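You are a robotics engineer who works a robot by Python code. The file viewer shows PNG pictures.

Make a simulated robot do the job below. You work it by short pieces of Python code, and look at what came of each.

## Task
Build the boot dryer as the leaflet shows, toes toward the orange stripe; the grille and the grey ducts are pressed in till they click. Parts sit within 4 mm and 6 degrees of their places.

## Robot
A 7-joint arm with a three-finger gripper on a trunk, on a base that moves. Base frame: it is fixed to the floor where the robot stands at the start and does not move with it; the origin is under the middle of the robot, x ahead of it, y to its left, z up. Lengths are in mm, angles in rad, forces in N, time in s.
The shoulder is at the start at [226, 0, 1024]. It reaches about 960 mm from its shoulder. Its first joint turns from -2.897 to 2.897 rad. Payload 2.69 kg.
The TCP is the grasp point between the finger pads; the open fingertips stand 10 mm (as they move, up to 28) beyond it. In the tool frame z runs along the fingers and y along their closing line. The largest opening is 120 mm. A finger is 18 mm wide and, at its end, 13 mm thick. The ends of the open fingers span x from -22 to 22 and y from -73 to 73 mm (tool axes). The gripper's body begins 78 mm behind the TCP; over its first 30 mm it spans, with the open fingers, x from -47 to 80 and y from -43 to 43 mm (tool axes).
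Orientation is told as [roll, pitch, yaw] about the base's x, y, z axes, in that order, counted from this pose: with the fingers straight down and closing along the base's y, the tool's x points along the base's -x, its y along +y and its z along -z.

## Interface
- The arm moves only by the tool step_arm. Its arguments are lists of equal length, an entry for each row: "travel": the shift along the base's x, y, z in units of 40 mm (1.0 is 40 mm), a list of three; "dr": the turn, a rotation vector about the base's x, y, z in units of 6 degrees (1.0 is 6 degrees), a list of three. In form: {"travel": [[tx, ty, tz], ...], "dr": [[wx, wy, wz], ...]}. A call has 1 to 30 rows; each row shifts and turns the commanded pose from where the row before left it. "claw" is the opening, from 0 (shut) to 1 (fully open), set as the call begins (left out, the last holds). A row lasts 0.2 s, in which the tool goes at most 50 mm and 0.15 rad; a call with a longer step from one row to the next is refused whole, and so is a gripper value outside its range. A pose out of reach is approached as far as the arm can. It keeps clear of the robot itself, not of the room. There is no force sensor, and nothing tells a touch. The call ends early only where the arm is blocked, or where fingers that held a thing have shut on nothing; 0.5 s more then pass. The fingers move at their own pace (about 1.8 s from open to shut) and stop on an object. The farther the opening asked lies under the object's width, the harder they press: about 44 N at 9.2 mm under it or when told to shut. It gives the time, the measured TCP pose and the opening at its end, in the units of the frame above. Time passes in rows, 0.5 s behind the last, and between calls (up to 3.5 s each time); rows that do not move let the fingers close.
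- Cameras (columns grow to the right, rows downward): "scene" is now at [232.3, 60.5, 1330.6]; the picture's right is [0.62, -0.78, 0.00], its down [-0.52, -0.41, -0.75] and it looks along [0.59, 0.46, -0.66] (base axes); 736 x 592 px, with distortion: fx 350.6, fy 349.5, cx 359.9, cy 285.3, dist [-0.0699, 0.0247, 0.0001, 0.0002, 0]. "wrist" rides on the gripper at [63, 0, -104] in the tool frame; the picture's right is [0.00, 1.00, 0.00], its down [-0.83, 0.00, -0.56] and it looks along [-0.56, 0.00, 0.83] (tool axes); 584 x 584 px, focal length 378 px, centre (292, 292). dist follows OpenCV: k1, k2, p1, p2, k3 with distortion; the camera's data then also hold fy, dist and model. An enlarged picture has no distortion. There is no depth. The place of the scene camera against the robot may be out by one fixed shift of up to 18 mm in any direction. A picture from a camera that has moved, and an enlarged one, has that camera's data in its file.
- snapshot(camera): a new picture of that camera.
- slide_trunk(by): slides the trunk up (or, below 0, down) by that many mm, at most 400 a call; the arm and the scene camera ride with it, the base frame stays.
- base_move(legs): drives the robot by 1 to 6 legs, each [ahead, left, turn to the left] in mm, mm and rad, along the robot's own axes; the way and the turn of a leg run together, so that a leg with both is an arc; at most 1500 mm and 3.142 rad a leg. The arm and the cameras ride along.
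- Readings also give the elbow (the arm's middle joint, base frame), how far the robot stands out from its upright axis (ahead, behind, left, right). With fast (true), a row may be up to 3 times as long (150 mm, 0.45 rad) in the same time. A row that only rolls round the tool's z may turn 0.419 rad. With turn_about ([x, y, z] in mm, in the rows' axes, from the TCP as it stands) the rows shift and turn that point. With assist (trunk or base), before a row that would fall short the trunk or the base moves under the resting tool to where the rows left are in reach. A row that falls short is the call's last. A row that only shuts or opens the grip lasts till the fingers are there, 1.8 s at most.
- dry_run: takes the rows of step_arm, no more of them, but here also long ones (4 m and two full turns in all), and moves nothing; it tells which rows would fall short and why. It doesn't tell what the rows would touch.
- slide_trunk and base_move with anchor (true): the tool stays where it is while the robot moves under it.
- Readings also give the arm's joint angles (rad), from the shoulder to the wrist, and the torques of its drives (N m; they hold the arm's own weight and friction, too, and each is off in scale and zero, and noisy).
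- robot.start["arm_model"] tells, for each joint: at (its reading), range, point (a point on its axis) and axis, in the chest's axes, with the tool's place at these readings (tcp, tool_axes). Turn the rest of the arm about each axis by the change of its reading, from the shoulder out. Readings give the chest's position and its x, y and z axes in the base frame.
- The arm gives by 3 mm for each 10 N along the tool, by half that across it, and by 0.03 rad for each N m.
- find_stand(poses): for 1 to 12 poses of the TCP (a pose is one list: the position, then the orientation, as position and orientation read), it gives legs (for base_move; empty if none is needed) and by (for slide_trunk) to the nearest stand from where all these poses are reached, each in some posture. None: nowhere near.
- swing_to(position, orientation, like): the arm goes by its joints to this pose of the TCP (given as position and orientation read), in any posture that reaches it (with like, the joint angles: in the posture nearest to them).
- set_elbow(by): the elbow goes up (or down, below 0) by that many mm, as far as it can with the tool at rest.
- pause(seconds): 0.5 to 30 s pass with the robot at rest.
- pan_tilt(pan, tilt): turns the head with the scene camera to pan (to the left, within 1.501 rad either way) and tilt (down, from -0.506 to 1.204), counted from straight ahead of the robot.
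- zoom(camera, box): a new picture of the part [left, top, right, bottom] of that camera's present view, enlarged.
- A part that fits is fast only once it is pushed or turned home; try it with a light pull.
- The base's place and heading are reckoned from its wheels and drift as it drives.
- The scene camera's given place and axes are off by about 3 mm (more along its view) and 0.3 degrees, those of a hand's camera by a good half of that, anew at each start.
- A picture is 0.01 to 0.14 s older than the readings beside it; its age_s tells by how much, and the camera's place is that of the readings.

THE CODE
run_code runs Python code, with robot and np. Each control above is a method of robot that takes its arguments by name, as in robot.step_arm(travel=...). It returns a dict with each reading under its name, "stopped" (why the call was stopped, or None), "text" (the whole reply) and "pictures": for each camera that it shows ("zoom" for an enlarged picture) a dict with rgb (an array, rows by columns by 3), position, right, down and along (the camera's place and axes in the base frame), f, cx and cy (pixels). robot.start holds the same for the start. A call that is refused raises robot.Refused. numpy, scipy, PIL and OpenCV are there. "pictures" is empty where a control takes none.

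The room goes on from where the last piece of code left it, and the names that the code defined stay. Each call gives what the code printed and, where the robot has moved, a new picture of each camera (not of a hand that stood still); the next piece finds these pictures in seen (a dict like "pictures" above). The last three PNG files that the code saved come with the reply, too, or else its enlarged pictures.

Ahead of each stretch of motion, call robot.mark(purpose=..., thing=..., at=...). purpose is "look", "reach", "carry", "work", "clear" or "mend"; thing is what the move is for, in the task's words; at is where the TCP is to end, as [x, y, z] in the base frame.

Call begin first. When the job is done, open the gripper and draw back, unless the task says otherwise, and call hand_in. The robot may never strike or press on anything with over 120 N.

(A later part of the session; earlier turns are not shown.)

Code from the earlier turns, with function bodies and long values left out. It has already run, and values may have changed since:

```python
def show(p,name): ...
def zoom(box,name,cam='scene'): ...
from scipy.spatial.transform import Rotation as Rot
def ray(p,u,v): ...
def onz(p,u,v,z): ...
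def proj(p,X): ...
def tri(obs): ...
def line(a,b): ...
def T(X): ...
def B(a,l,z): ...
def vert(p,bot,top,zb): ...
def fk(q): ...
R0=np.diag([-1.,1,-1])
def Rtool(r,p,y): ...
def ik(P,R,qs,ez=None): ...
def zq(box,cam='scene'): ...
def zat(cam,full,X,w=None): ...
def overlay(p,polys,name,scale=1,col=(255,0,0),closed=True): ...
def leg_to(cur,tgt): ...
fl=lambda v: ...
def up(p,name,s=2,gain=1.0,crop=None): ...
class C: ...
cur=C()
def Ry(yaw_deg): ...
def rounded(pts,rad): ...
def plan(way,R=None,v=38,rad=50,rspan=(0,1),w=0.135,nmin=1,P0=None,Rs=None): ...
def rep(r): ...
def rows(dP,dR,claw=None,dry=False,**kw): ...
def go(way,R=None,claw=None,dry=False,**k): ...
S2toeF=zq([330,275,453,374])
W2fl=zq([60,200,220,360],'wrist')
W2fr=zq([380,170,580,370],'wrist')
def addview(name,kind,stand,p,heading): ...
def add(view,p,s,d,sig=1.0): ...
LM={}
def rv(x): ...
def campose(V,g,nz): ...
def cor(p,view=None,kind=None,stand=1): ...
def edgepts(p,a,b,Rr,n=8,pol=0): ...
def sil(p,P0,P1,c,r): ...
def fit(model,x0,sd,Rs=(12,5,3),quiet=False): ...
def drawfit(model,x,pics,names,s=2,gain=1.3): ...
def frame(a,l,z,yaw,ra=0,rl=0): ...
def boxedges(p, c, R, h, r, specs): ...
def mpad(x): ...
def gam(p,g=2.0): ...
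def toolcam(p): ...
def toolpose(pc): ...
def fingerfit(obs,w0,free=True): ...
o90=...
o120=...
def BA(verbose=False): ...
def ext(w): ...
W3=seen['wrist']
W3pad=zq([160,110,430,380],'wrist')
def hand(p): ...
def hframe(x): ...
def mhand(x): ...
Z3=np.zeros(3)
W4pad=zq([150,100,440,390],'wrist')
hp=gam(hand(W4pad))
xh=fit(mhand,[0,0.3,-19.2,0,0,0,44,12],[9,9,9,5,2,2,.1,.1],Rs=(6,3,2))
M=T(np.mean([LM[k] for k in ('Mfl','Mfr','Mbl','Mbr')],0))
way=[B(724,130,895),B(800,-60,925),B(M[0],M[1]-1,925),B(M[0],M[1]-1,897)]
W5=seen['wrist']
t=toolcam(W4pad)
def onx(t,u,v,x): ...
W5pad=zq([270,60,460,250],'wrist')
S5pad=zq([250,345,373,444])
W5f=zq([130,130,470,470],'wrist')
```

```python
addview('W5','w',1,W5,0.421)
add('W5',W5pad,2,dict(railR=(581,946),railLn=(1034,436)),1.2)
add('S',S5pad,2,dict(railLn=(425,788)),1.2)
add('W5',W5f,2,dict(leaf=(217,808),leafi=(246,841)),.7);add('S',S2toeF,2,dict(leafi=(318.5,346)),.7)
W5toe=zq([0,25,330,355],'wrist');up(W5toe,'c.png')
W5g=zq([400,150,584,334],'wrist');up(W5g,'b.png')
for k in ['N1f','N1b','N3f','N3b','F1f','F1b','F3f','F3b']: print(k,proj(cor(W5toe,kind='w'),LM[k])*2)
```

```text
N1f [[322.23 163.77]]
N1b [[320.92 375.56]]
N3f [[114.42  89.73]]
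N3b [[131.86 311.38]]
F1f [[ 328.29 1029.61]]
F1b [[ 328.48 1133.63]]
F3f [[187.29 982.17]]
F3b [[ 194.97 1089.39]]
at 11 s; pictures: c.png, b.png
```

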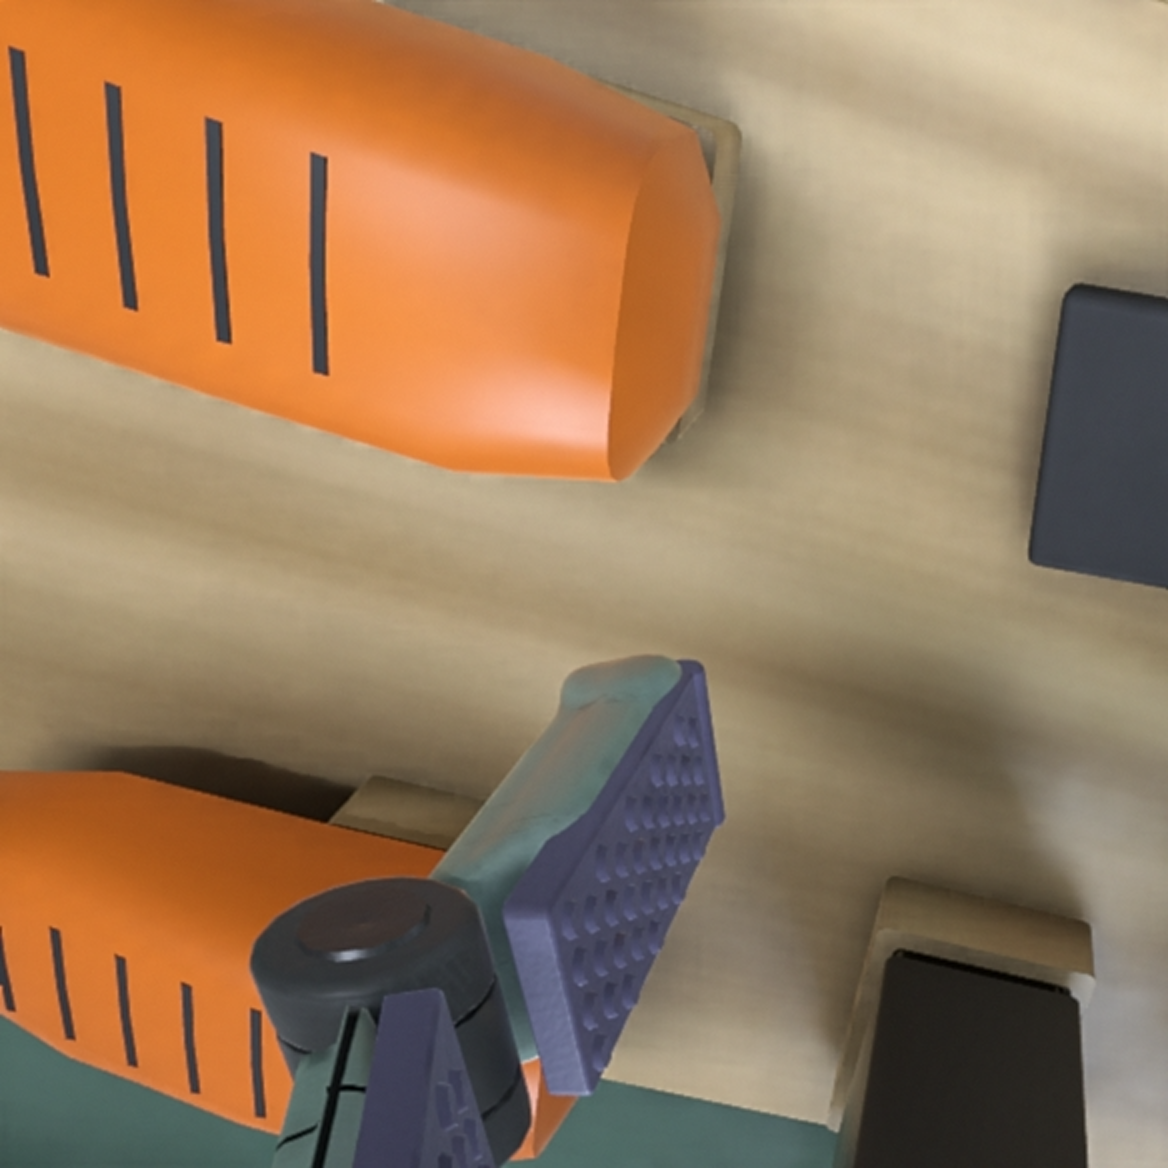

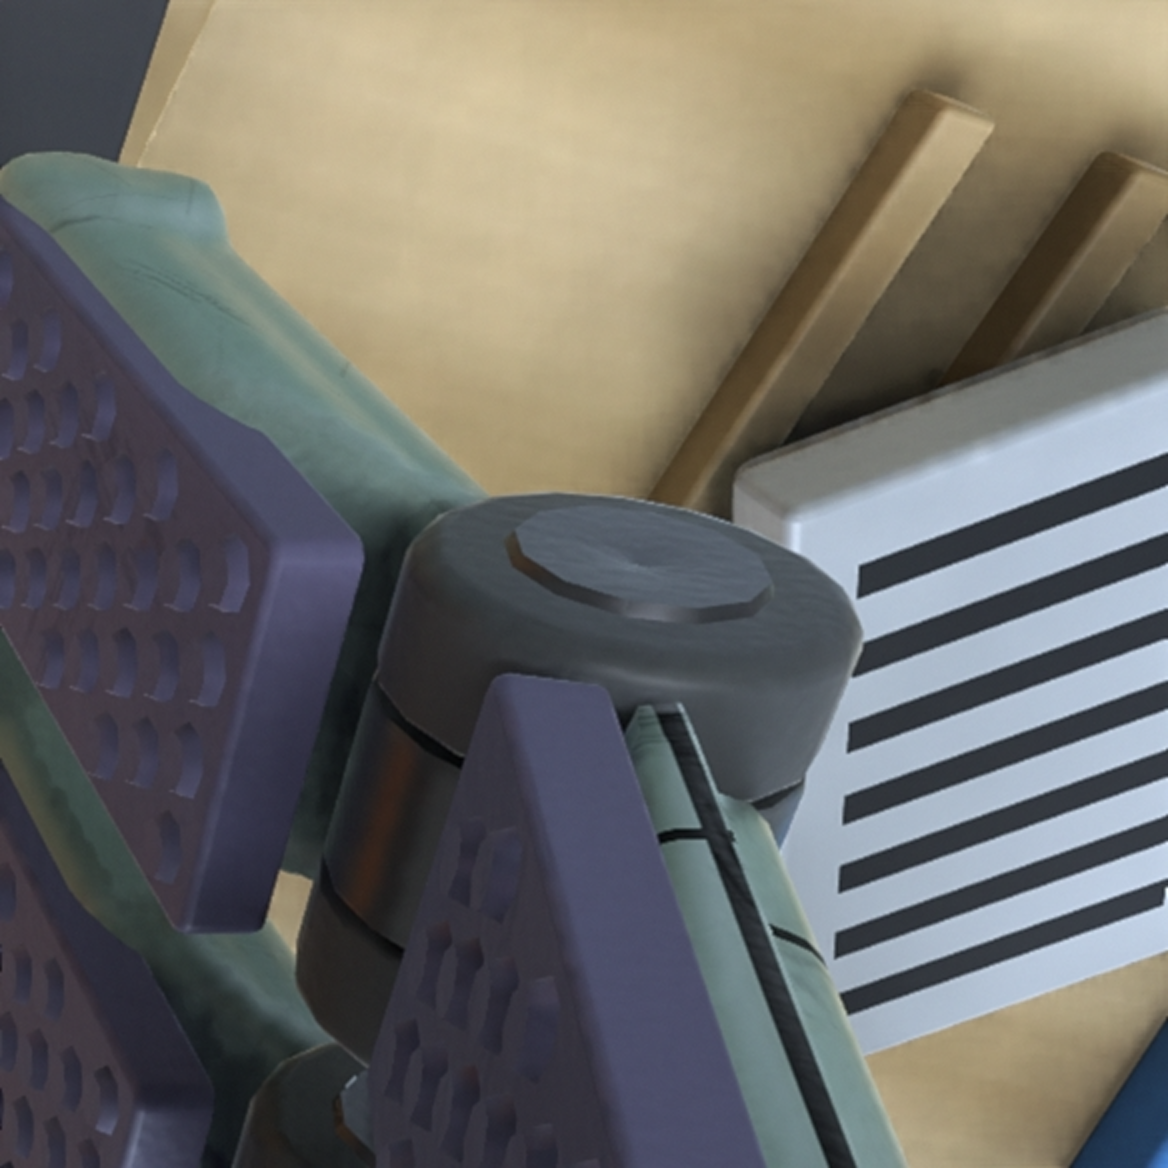

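```python
add('W5',W5toe,2,dict(N1f=(319.5,155),N1b=(321,374),N3f=(113,84),N3b=(130.5,308),N4f=(16.5,49),N4b=(42.5,275),F2f=(256,1011),F2b=(261,1116),F3f=(186.5,984),F3b=(195.5,1092),F4f=(120.5,957),F4b=(132.5,1065),F5f=(55,929),F5b=(70.5,1039)),.7)
add('W5',W5g,2,dict(g3=(860,566),g1=(1163,905)),1.0)
BA()
for k in ['g1','g2','g3','g4','railL','railR','bFR','Mfl','Mbr']:print(k,T(LM[k]))
cW=gam(cor(W5pad,'W5'));cS=gam(cor(S5pad,'S'))
P=np.array([T(onz(cS,u/2,v/2,z)) for u,v,z in [(485,462,785),(996,452,777),(1005,730,777),(469,750,785)]]);print(P,P.mean(0))
def mpad6(x):
    c,R=frame(*x[:6]);h=[22,37,6]
    return boxedges(cW,c,R,h,1.5,[(1,1,1,-.9,.5),(1,-1,-1),(0,1,1,-.9,.2),(0,-1,1)])+boxedges(cS,c,R,h,1.5,[(1,1,1),(1,-1,-1,-.9,0),(0,-1,1),(0,1,1)])
m=P.mean(0)
xp=fit(mpad6,[m[0],m[1]+.6,775.3,6,6.5,0],[9,9,9,5,5,5],Rs=(8,3,2))
drawfit(mpad6,xp,[cW,cS],['a.png','b.png'],gain=1,s=1)
Pt,Rt=toolpose(cW);print(T(Pt),T(cur.P),np.degrees(T(Rot.from_matrix(Rt@cur.R.T).as_rotvec())))
```

```text
rms 0.35 bad []
g [-0.47  1.63  3.9  -0.82  2.45 -0.21 -0.73 -0.93  3.43 -1.98  2.78 -0.07
 10.34  7.37 -1.63 -0.02 -0.02 -3.79  4.71  3.12 -0.    0.   -0.  ]
S0 [-0.    0.    0.09  0.22  0.67  0.01]
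S [ 0.01  0.02 -0.09 -0.46 -0.57 -0.05]
W1 [-0.25  0.07  0.05  0.09  0.29 -0.13]
W2 [-0.1   0.05  0.69  0.11 -0.69  0.43]
W3 [-0.24 -0.03 -0.23 -0.06  0.15  0.04]
W5 [ 0.6  -0.15 -0.45  0.12  0.26 -0.1 ]
g1 [779.63 299.25 783.04]
g2 [801.41 268.54 787.65]
g3 [748.99 232.1  793.2 ]
g4 [726.75 262.7  789.26]
railL [768.49 151.06 773.06]
railR [768.23 129.19 773.06]
bFR [ 675.23 -118.55  766.34]
Mfl [1063.13 -143.39  851.04]
Mbr [1144.12 -196.53  851.02]
[[752.17 149.73 785.  ]
 [760.98  76.84 777.  ]
 [718.67  71.69 777.  ]
 [709.25 144.17 785.  ]] [735.27 110.61 781.  ]
x [734.52 110.91 776.39   7.33   6.82  -0.14] 
 edges [(8, -0.5), (8, 0.2), (8, 0.1), (8, 0.3), (8, 0.2), (6, 0.4), (8, -0.2), (8, -0.5)]
[746.76  74.01 905.51] [747.48  74.33 905.1 ] [ 0.   -0.09  0.38]
at 11 s; pictures: a.png, b.png
```

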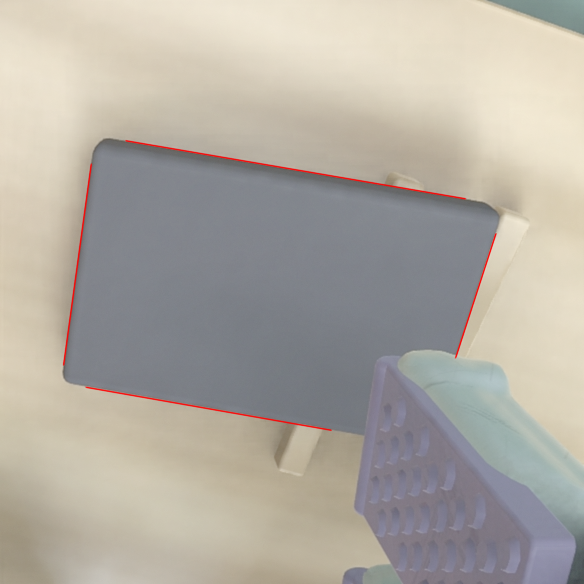

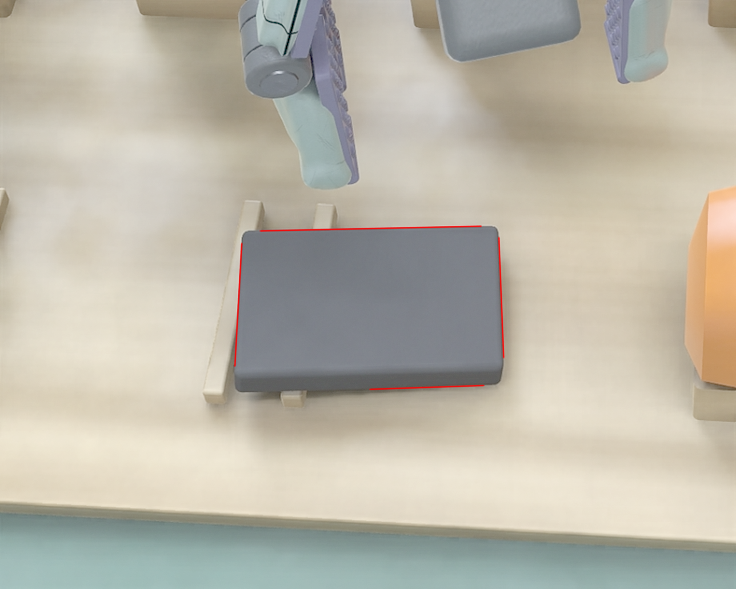

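```python
c,Ro=frame(xp[0],xp[1],xp[2],xp[3],xp[4],-0.4)
Rg=Ro@rv([0,0,np.pi/2])@R0
tgt=c+Ro[:,2]*24.7
robot.mark(purpose='mend',thing='black filter pad',at=fl(tgt))
way=[tgt+Ro[:,2]*55,tgt]
go(way,Rg,dry=True,v=20,rad=35,rspan=(0,.78),w=0.145)
r=go(way,Rg,claw=60,v=20,rad=35,rspan=(0,.78),w=0.145)
```

```text
16 every row is in reach
t 14.4 stopped None | T [734.79 108.54 800.9 ] cmd [734.72 107.98 800.91] rot err(deg) [ 0.07 -0.1  -0.08] open 59.9 
 q [-1.459, 1.871, 1.642, 2.449, 1.492, 1.401, 0.459] tau [0.09, 10.88, -6.7, -2.31, 0.19, 0.09, 0.02] elbow [ 511.1   345.27 1129.1 ] chest z 1023.7
at 14 s; pictures: scene, wrist
```

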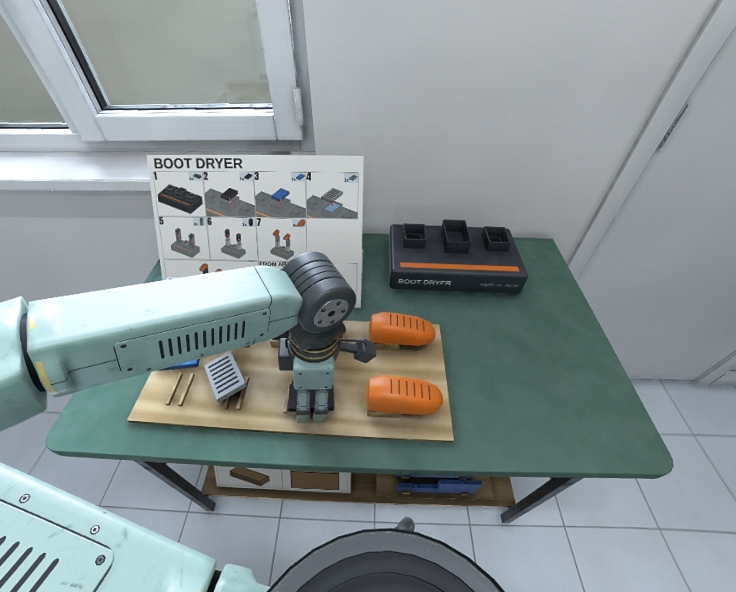

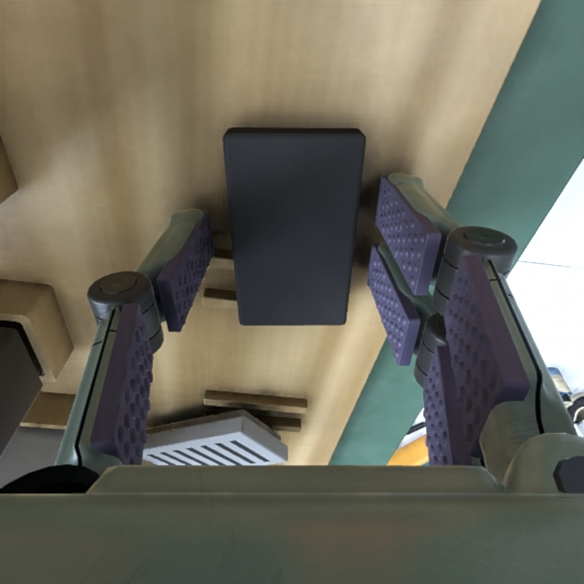

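```python
W6=seen['wrist'];W6pad=zq([160,100,430,370],'wrist');hp=gam(hand(W6pad))
def mhand2(x):
    c,R=hframe(x);c=c-R[:,2]*6
    return boxedges(hp,c,R,[37,22,6],1.5,[(1,1,1),(1,-1,-1),(0,1,1),(0,-1,1),(2,-1,1,-.7,.7),(2,-1,-1,-.7,.7)])
xh=fit(mhand2,[0,0.3,-18.7,0,0,0],[9,9,9,5,3,3],Rs=(8,4,2))
drawfit(mhand2,xh,[hp],['a.png'],gain=1)
W6g=zq([130,350,330,550],'wrist');up(W6g,'b.png',2,1.5,crop=[0,0,584,360])
S6=seen['scene'];S6h=zq([262,325,385,424]);up(S6h,'c.png')
```

```text
x [  0.81   0.39 -19.48  -0.28  -0.34  -0.32] 
 edges [(8, -0.0), (8, -0.5), (7, -0.4), (8, 0.2), (8, 0.3), (8, -0.2)]
at 14 s; pictures: a.png, b.png, c.png
```

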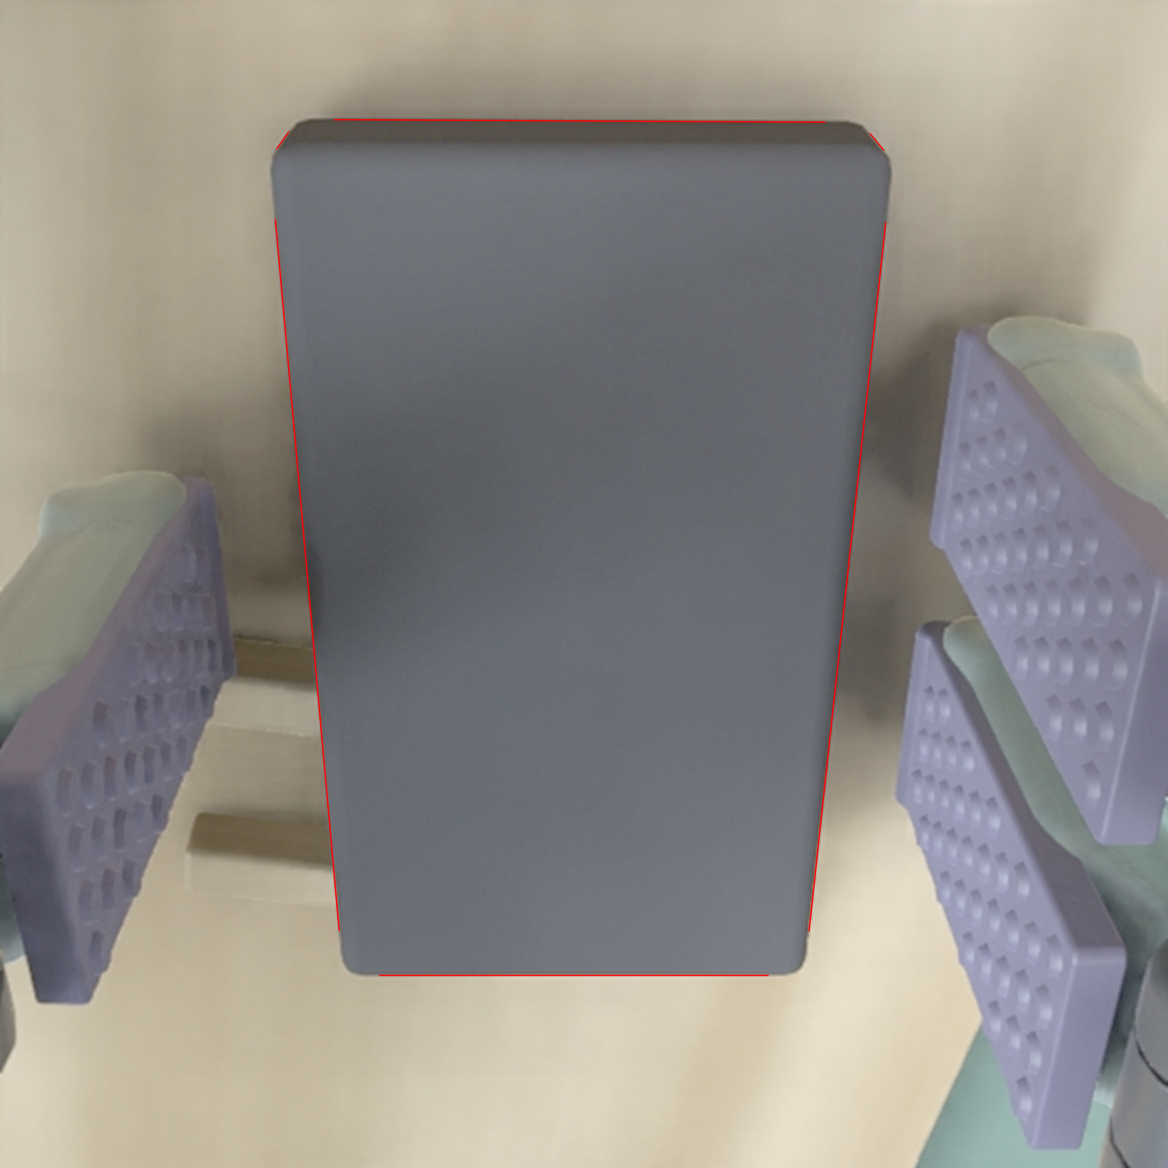

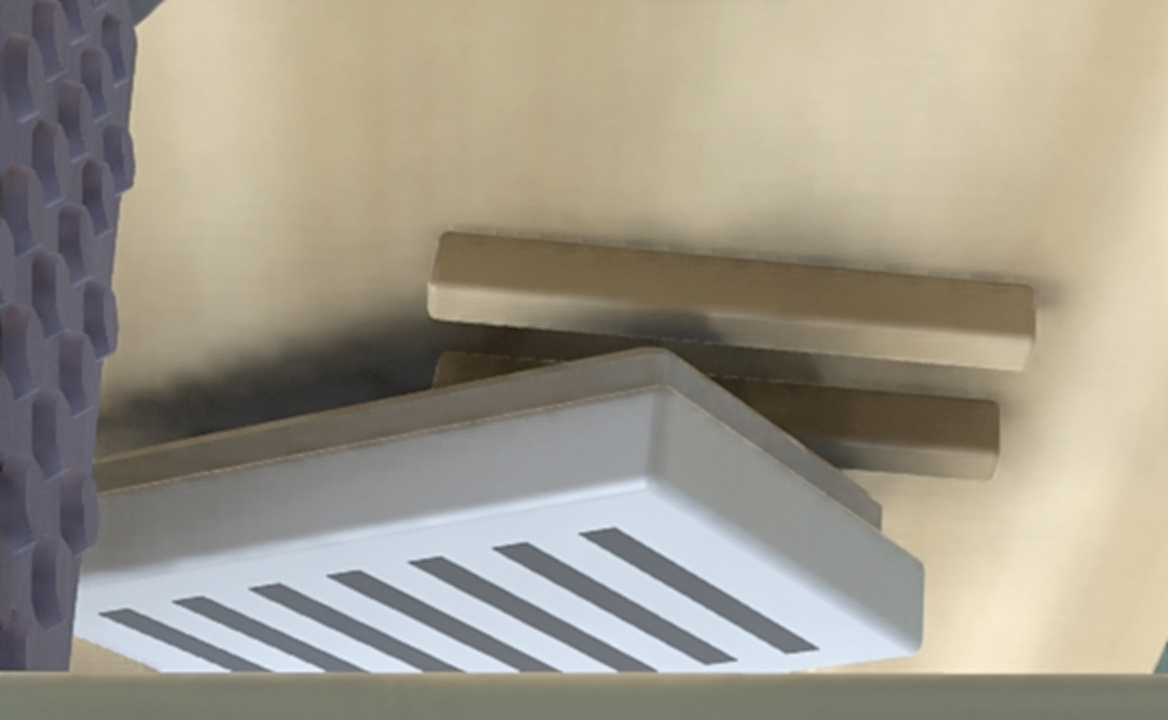

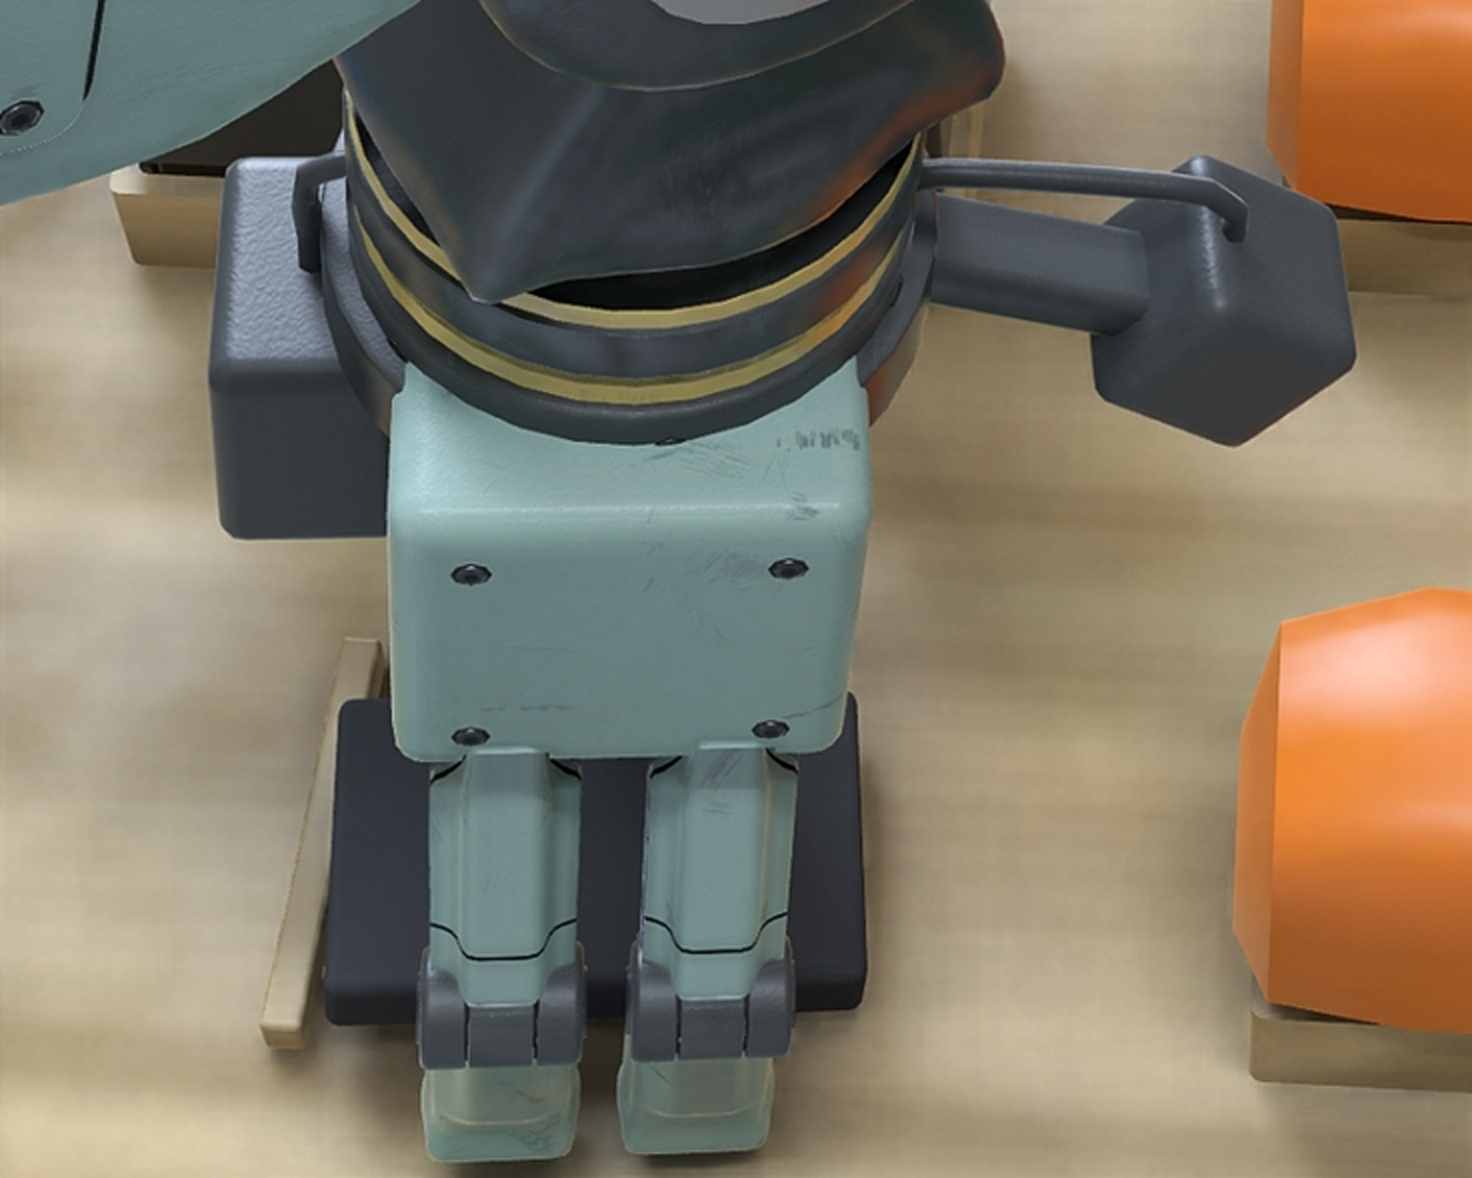

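```python
fingerfit([(W6pad,2,-1,9,212,478),(W6pad,2,-1,-9,236,676),(W6pad,2,1,22,959,326),(W6pad,2,1,4,930,542),(W6pad,2,1,-4,918,621),(W6pad,2,1,-22,895,801)],59.9)
fingerfit(o90,90.2);fingerfit(o120,120)
addview('W6','w',1,W6,0.421);add('W6',W6g,2,dict(g3=(614,528),g4=(819,650),g2=(98,612),r4=(428,302)),1.0);add('W6',W6pad,2,dict(railL=(186,870)),2)
r=rows([-1.2*Ro[:,2],Z3,Z3,Z3],[Z3]*4,claw=39)
W7pad=zq([160,100,430,370],'wrist');hp=gam(hand(W7pad))
xh=fit(mhand2,[0.8,0.1,-18.3,0,0,0],[9,9,9,5,2,2],Rs=(5,3,2))
drawfit(mhand2,xh,[hp],['a.png'],gain=1)
```

```text
x,y,z,width,scale [0.097, 0.158, 26.49, 59.756, 1.0] res [-0.1  1.9  0.1 -0.4 -0.3 -1.  -0.1 -1.6  0.2  1.8  0.1 -0.9]
x,y,z,width,scale [0.236, 0.135, 21.069, 89.522, 1.0] res [ 0.2  2.8 -0.3  0.9  0.2 -1.9 -0.5 -1.9  0.3  0.9 -0.  -1.9]
x,y,z,width,scale [0.404, 0.183, 9.393, 118.947, 1.0] res [-0.9  5.1  1.  -0.4  0.8 -2.2 -0.4 -3.3 -0.5  3.  -0.  -2.4]
t 15.3 stopped None | T [734.66 108.49 799.7 ] cmd [734.71 108.12 799.72] rot err(deg) [ 0.17  0.02 -0.01] open 44.0 
 q [-1.457, 1.871, 1.644, 2.449, 1.492, 1.4, 0.457] tau [0.28, 11.35, -6.53, -2.96, 0.49, 0.1, 0.08] elbow [ 511.4   348.99 1125.  ] chest z 1023.7
x [  0.86   0.16 -18.62  -0.04  -0.39  -0.53] 
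 edges [(8, 0.0), (8, -0.5), (7, -0.2), (8, 0.2), (8, 0.2), (8, -0.3)]
at 15 s; pictures: scene, wrist, a.png
```

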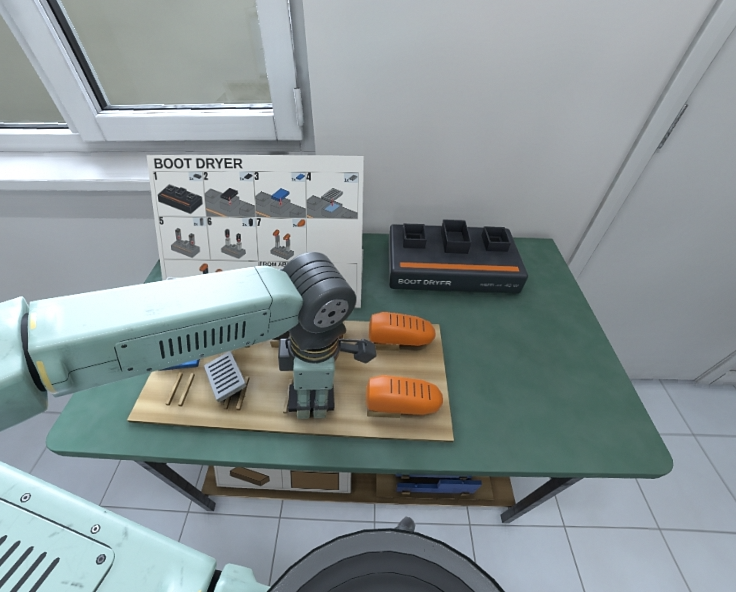

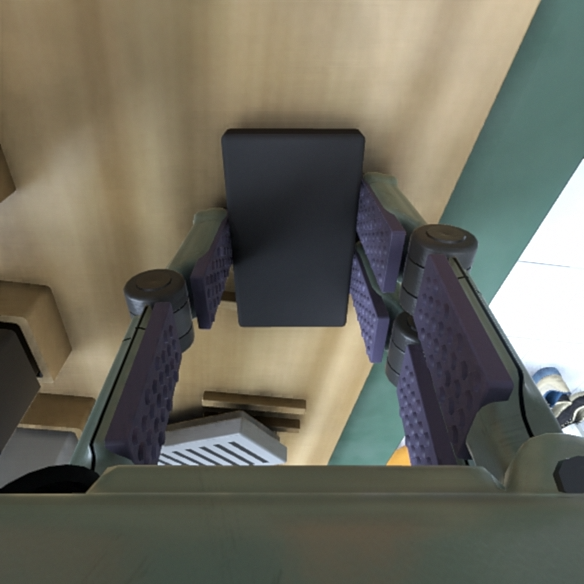

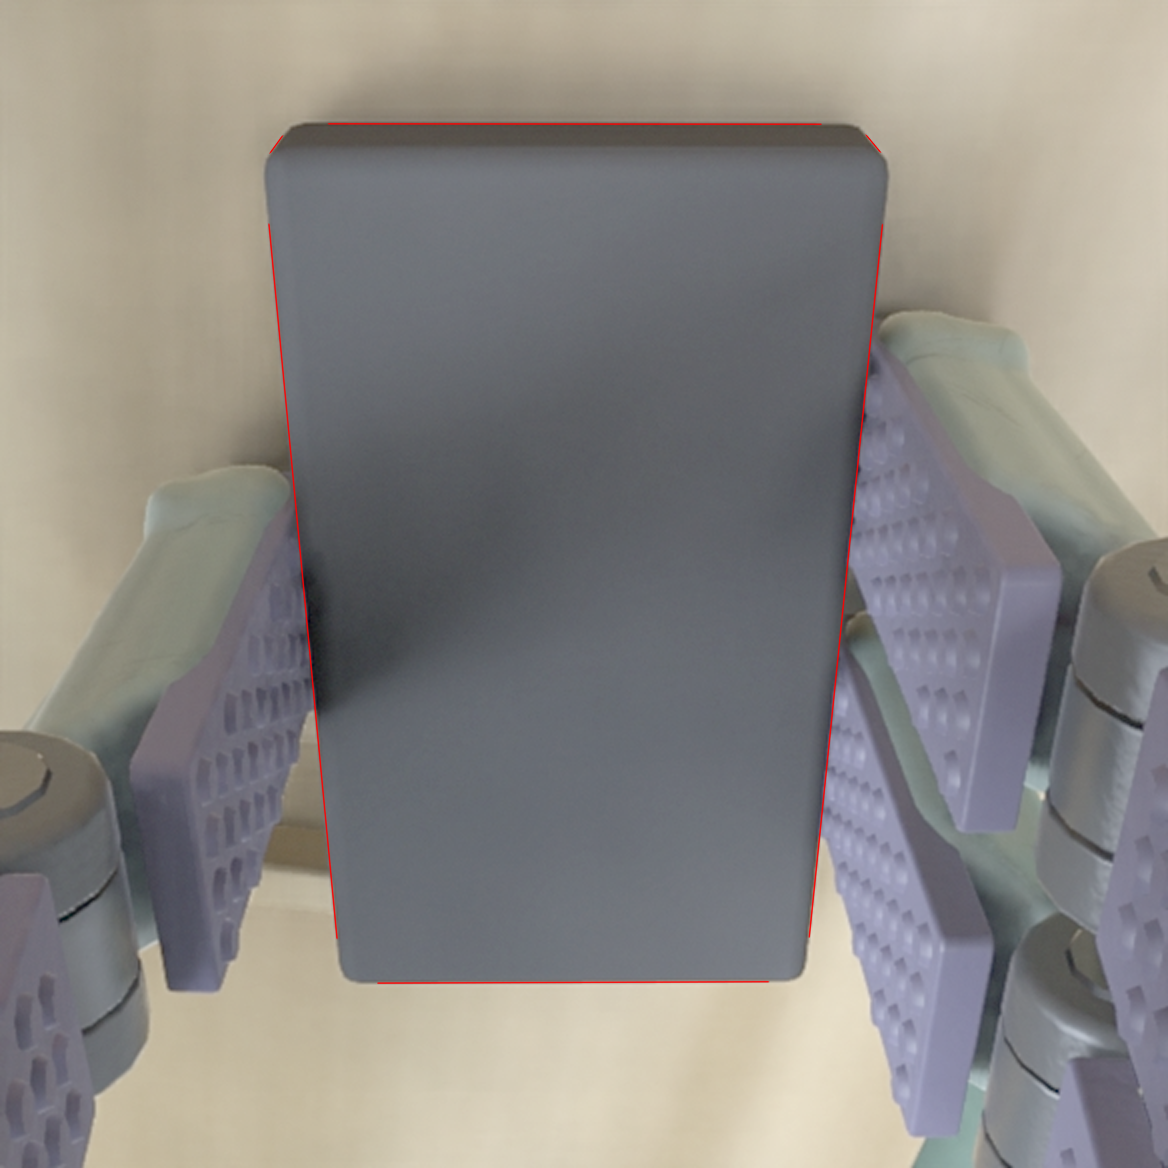

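```python
M=T(np.mean([LM[k] for k in ('Mfl','Mfr','Mbl','Mbr')],0));print(M)
robot.mark(purpose='carry',thing='black filter pad',at=fl(B(M[0],M[1],879)))
r=go([cur.P+[0,0,28]],v=10)
W8pad=zq([160,100,430,370],'wrist');hp=gam(hand(W8pad))
xh=fit(mhand2,xh,[9,9,9,5,2,2],Rs=(6,3,2))
```

```text
[1103.7  -170.03  851.03]
t 16.6 stopped None | T [733.26 107.15 827.9 ] cmd [734.71 108.12 827.72] rot err(deg) [ 0.07 -0.1  -0.08] open 44.0 
 q [-1.482, 1.901, 1.559, 2.445, 1.412, 1.429, 0.478] tau [-0.39, 11.25, -7.12, -2.99, 0.07, 0.28, 0.09] elbow [ 501.98  343.66 1139.5 ] chest z 1023.7
x [  0.87   0.16 -18.66  -0.09  -0.43  -0.57] 
 edges [(8, -0.0), (8, -0.5), (7, -0.2), (8, 0.2), (8, 0.3), (8, -0.3)]
at 17 s; pictures: scene, wrist, 078_zoom.png
```

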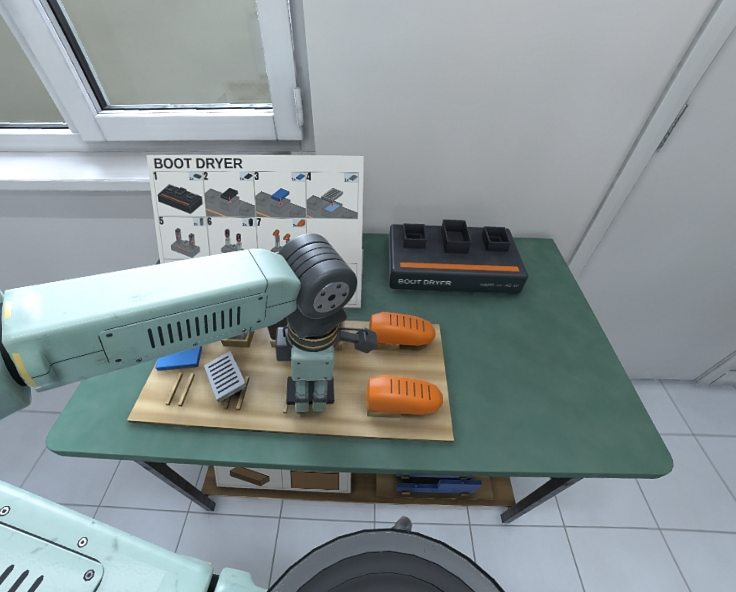

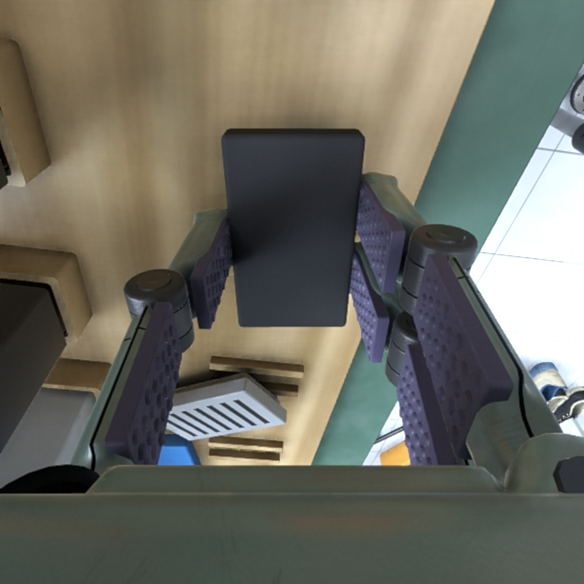

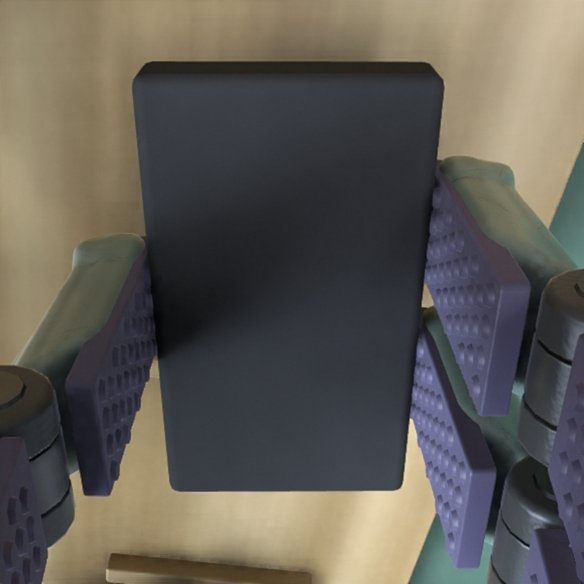

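```python
W8=seen['wrist'];W8g=zq([150,330,310,490],'wrist')
way=[B(736,100,895),B(810,-60,925),B(M[0]-1,M[1],925),B(M[0]-1,M[1],900)]
go(way,Ry(-0.7),dry=True,rad=[60,90,40],rspan=(.08,.9),v=30)
r=go(way,Ry(-0.7),rad=[60,90,40],rspan=(.08,.9),v=30)
```

```text
22 every row is in reach
t 21.5 stopped None | T [1104.59 -171.55  898.9 ] cmd [1102.7  -170.03  900.  ] rot err(deg) [-0.17  0.06  0.24] open 44.0 
 q [-0.093, 1.745, 1.59, 0.675, 1.443, 1.693, 2.55] tau [-0.51, 24.07, -5.7, -1.48, 0.06, -0.08, -0.01] elbow [ 789.33    4.12 1090.8 ] chest z 1023.7
at 21 s; pictures: scene, wrist, 080_zoom.png
```

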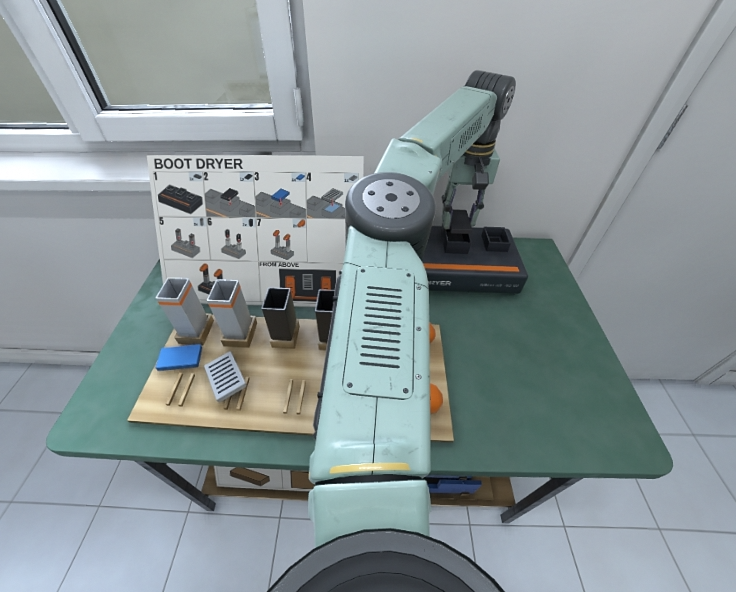

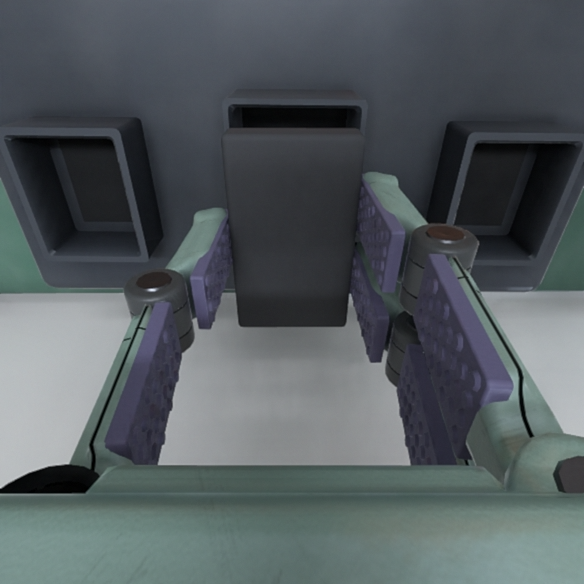

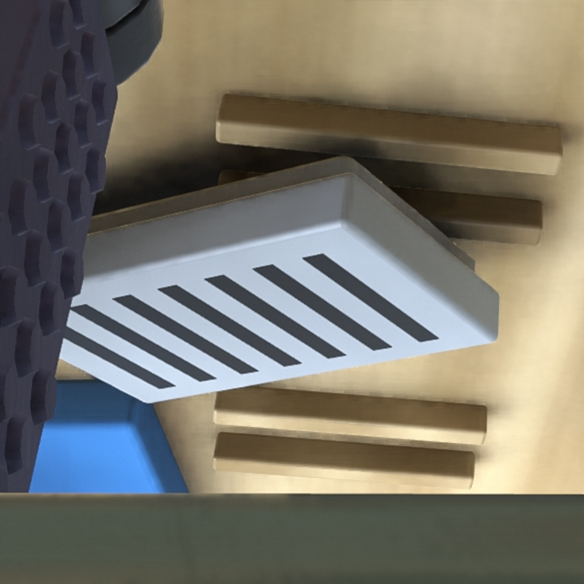

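```python
W9=seen['wrist'];S9=seen['scene']
W9m=zq([200,60,390,250],'wrist');W9r=zq([0,100,200,300],'wrist');W9l=zq([400,100,584,284],'wrist');W9pad=zq([160,100,430,370],'wrist')
S9m=zq([410,175,533,274])
up(W9m,'a.png',2,1.6);up(W9r,'b.png',2,1.6);up(S9m,'c.png',2,1.6)
print(S9['position'],S9['along'].tolist())
```

```text
[ 408.8  204.6 1324.3] [0.6204, 0.3186, -0.7166]
at 21 s; pictures: a.png, b.png, c.png
```

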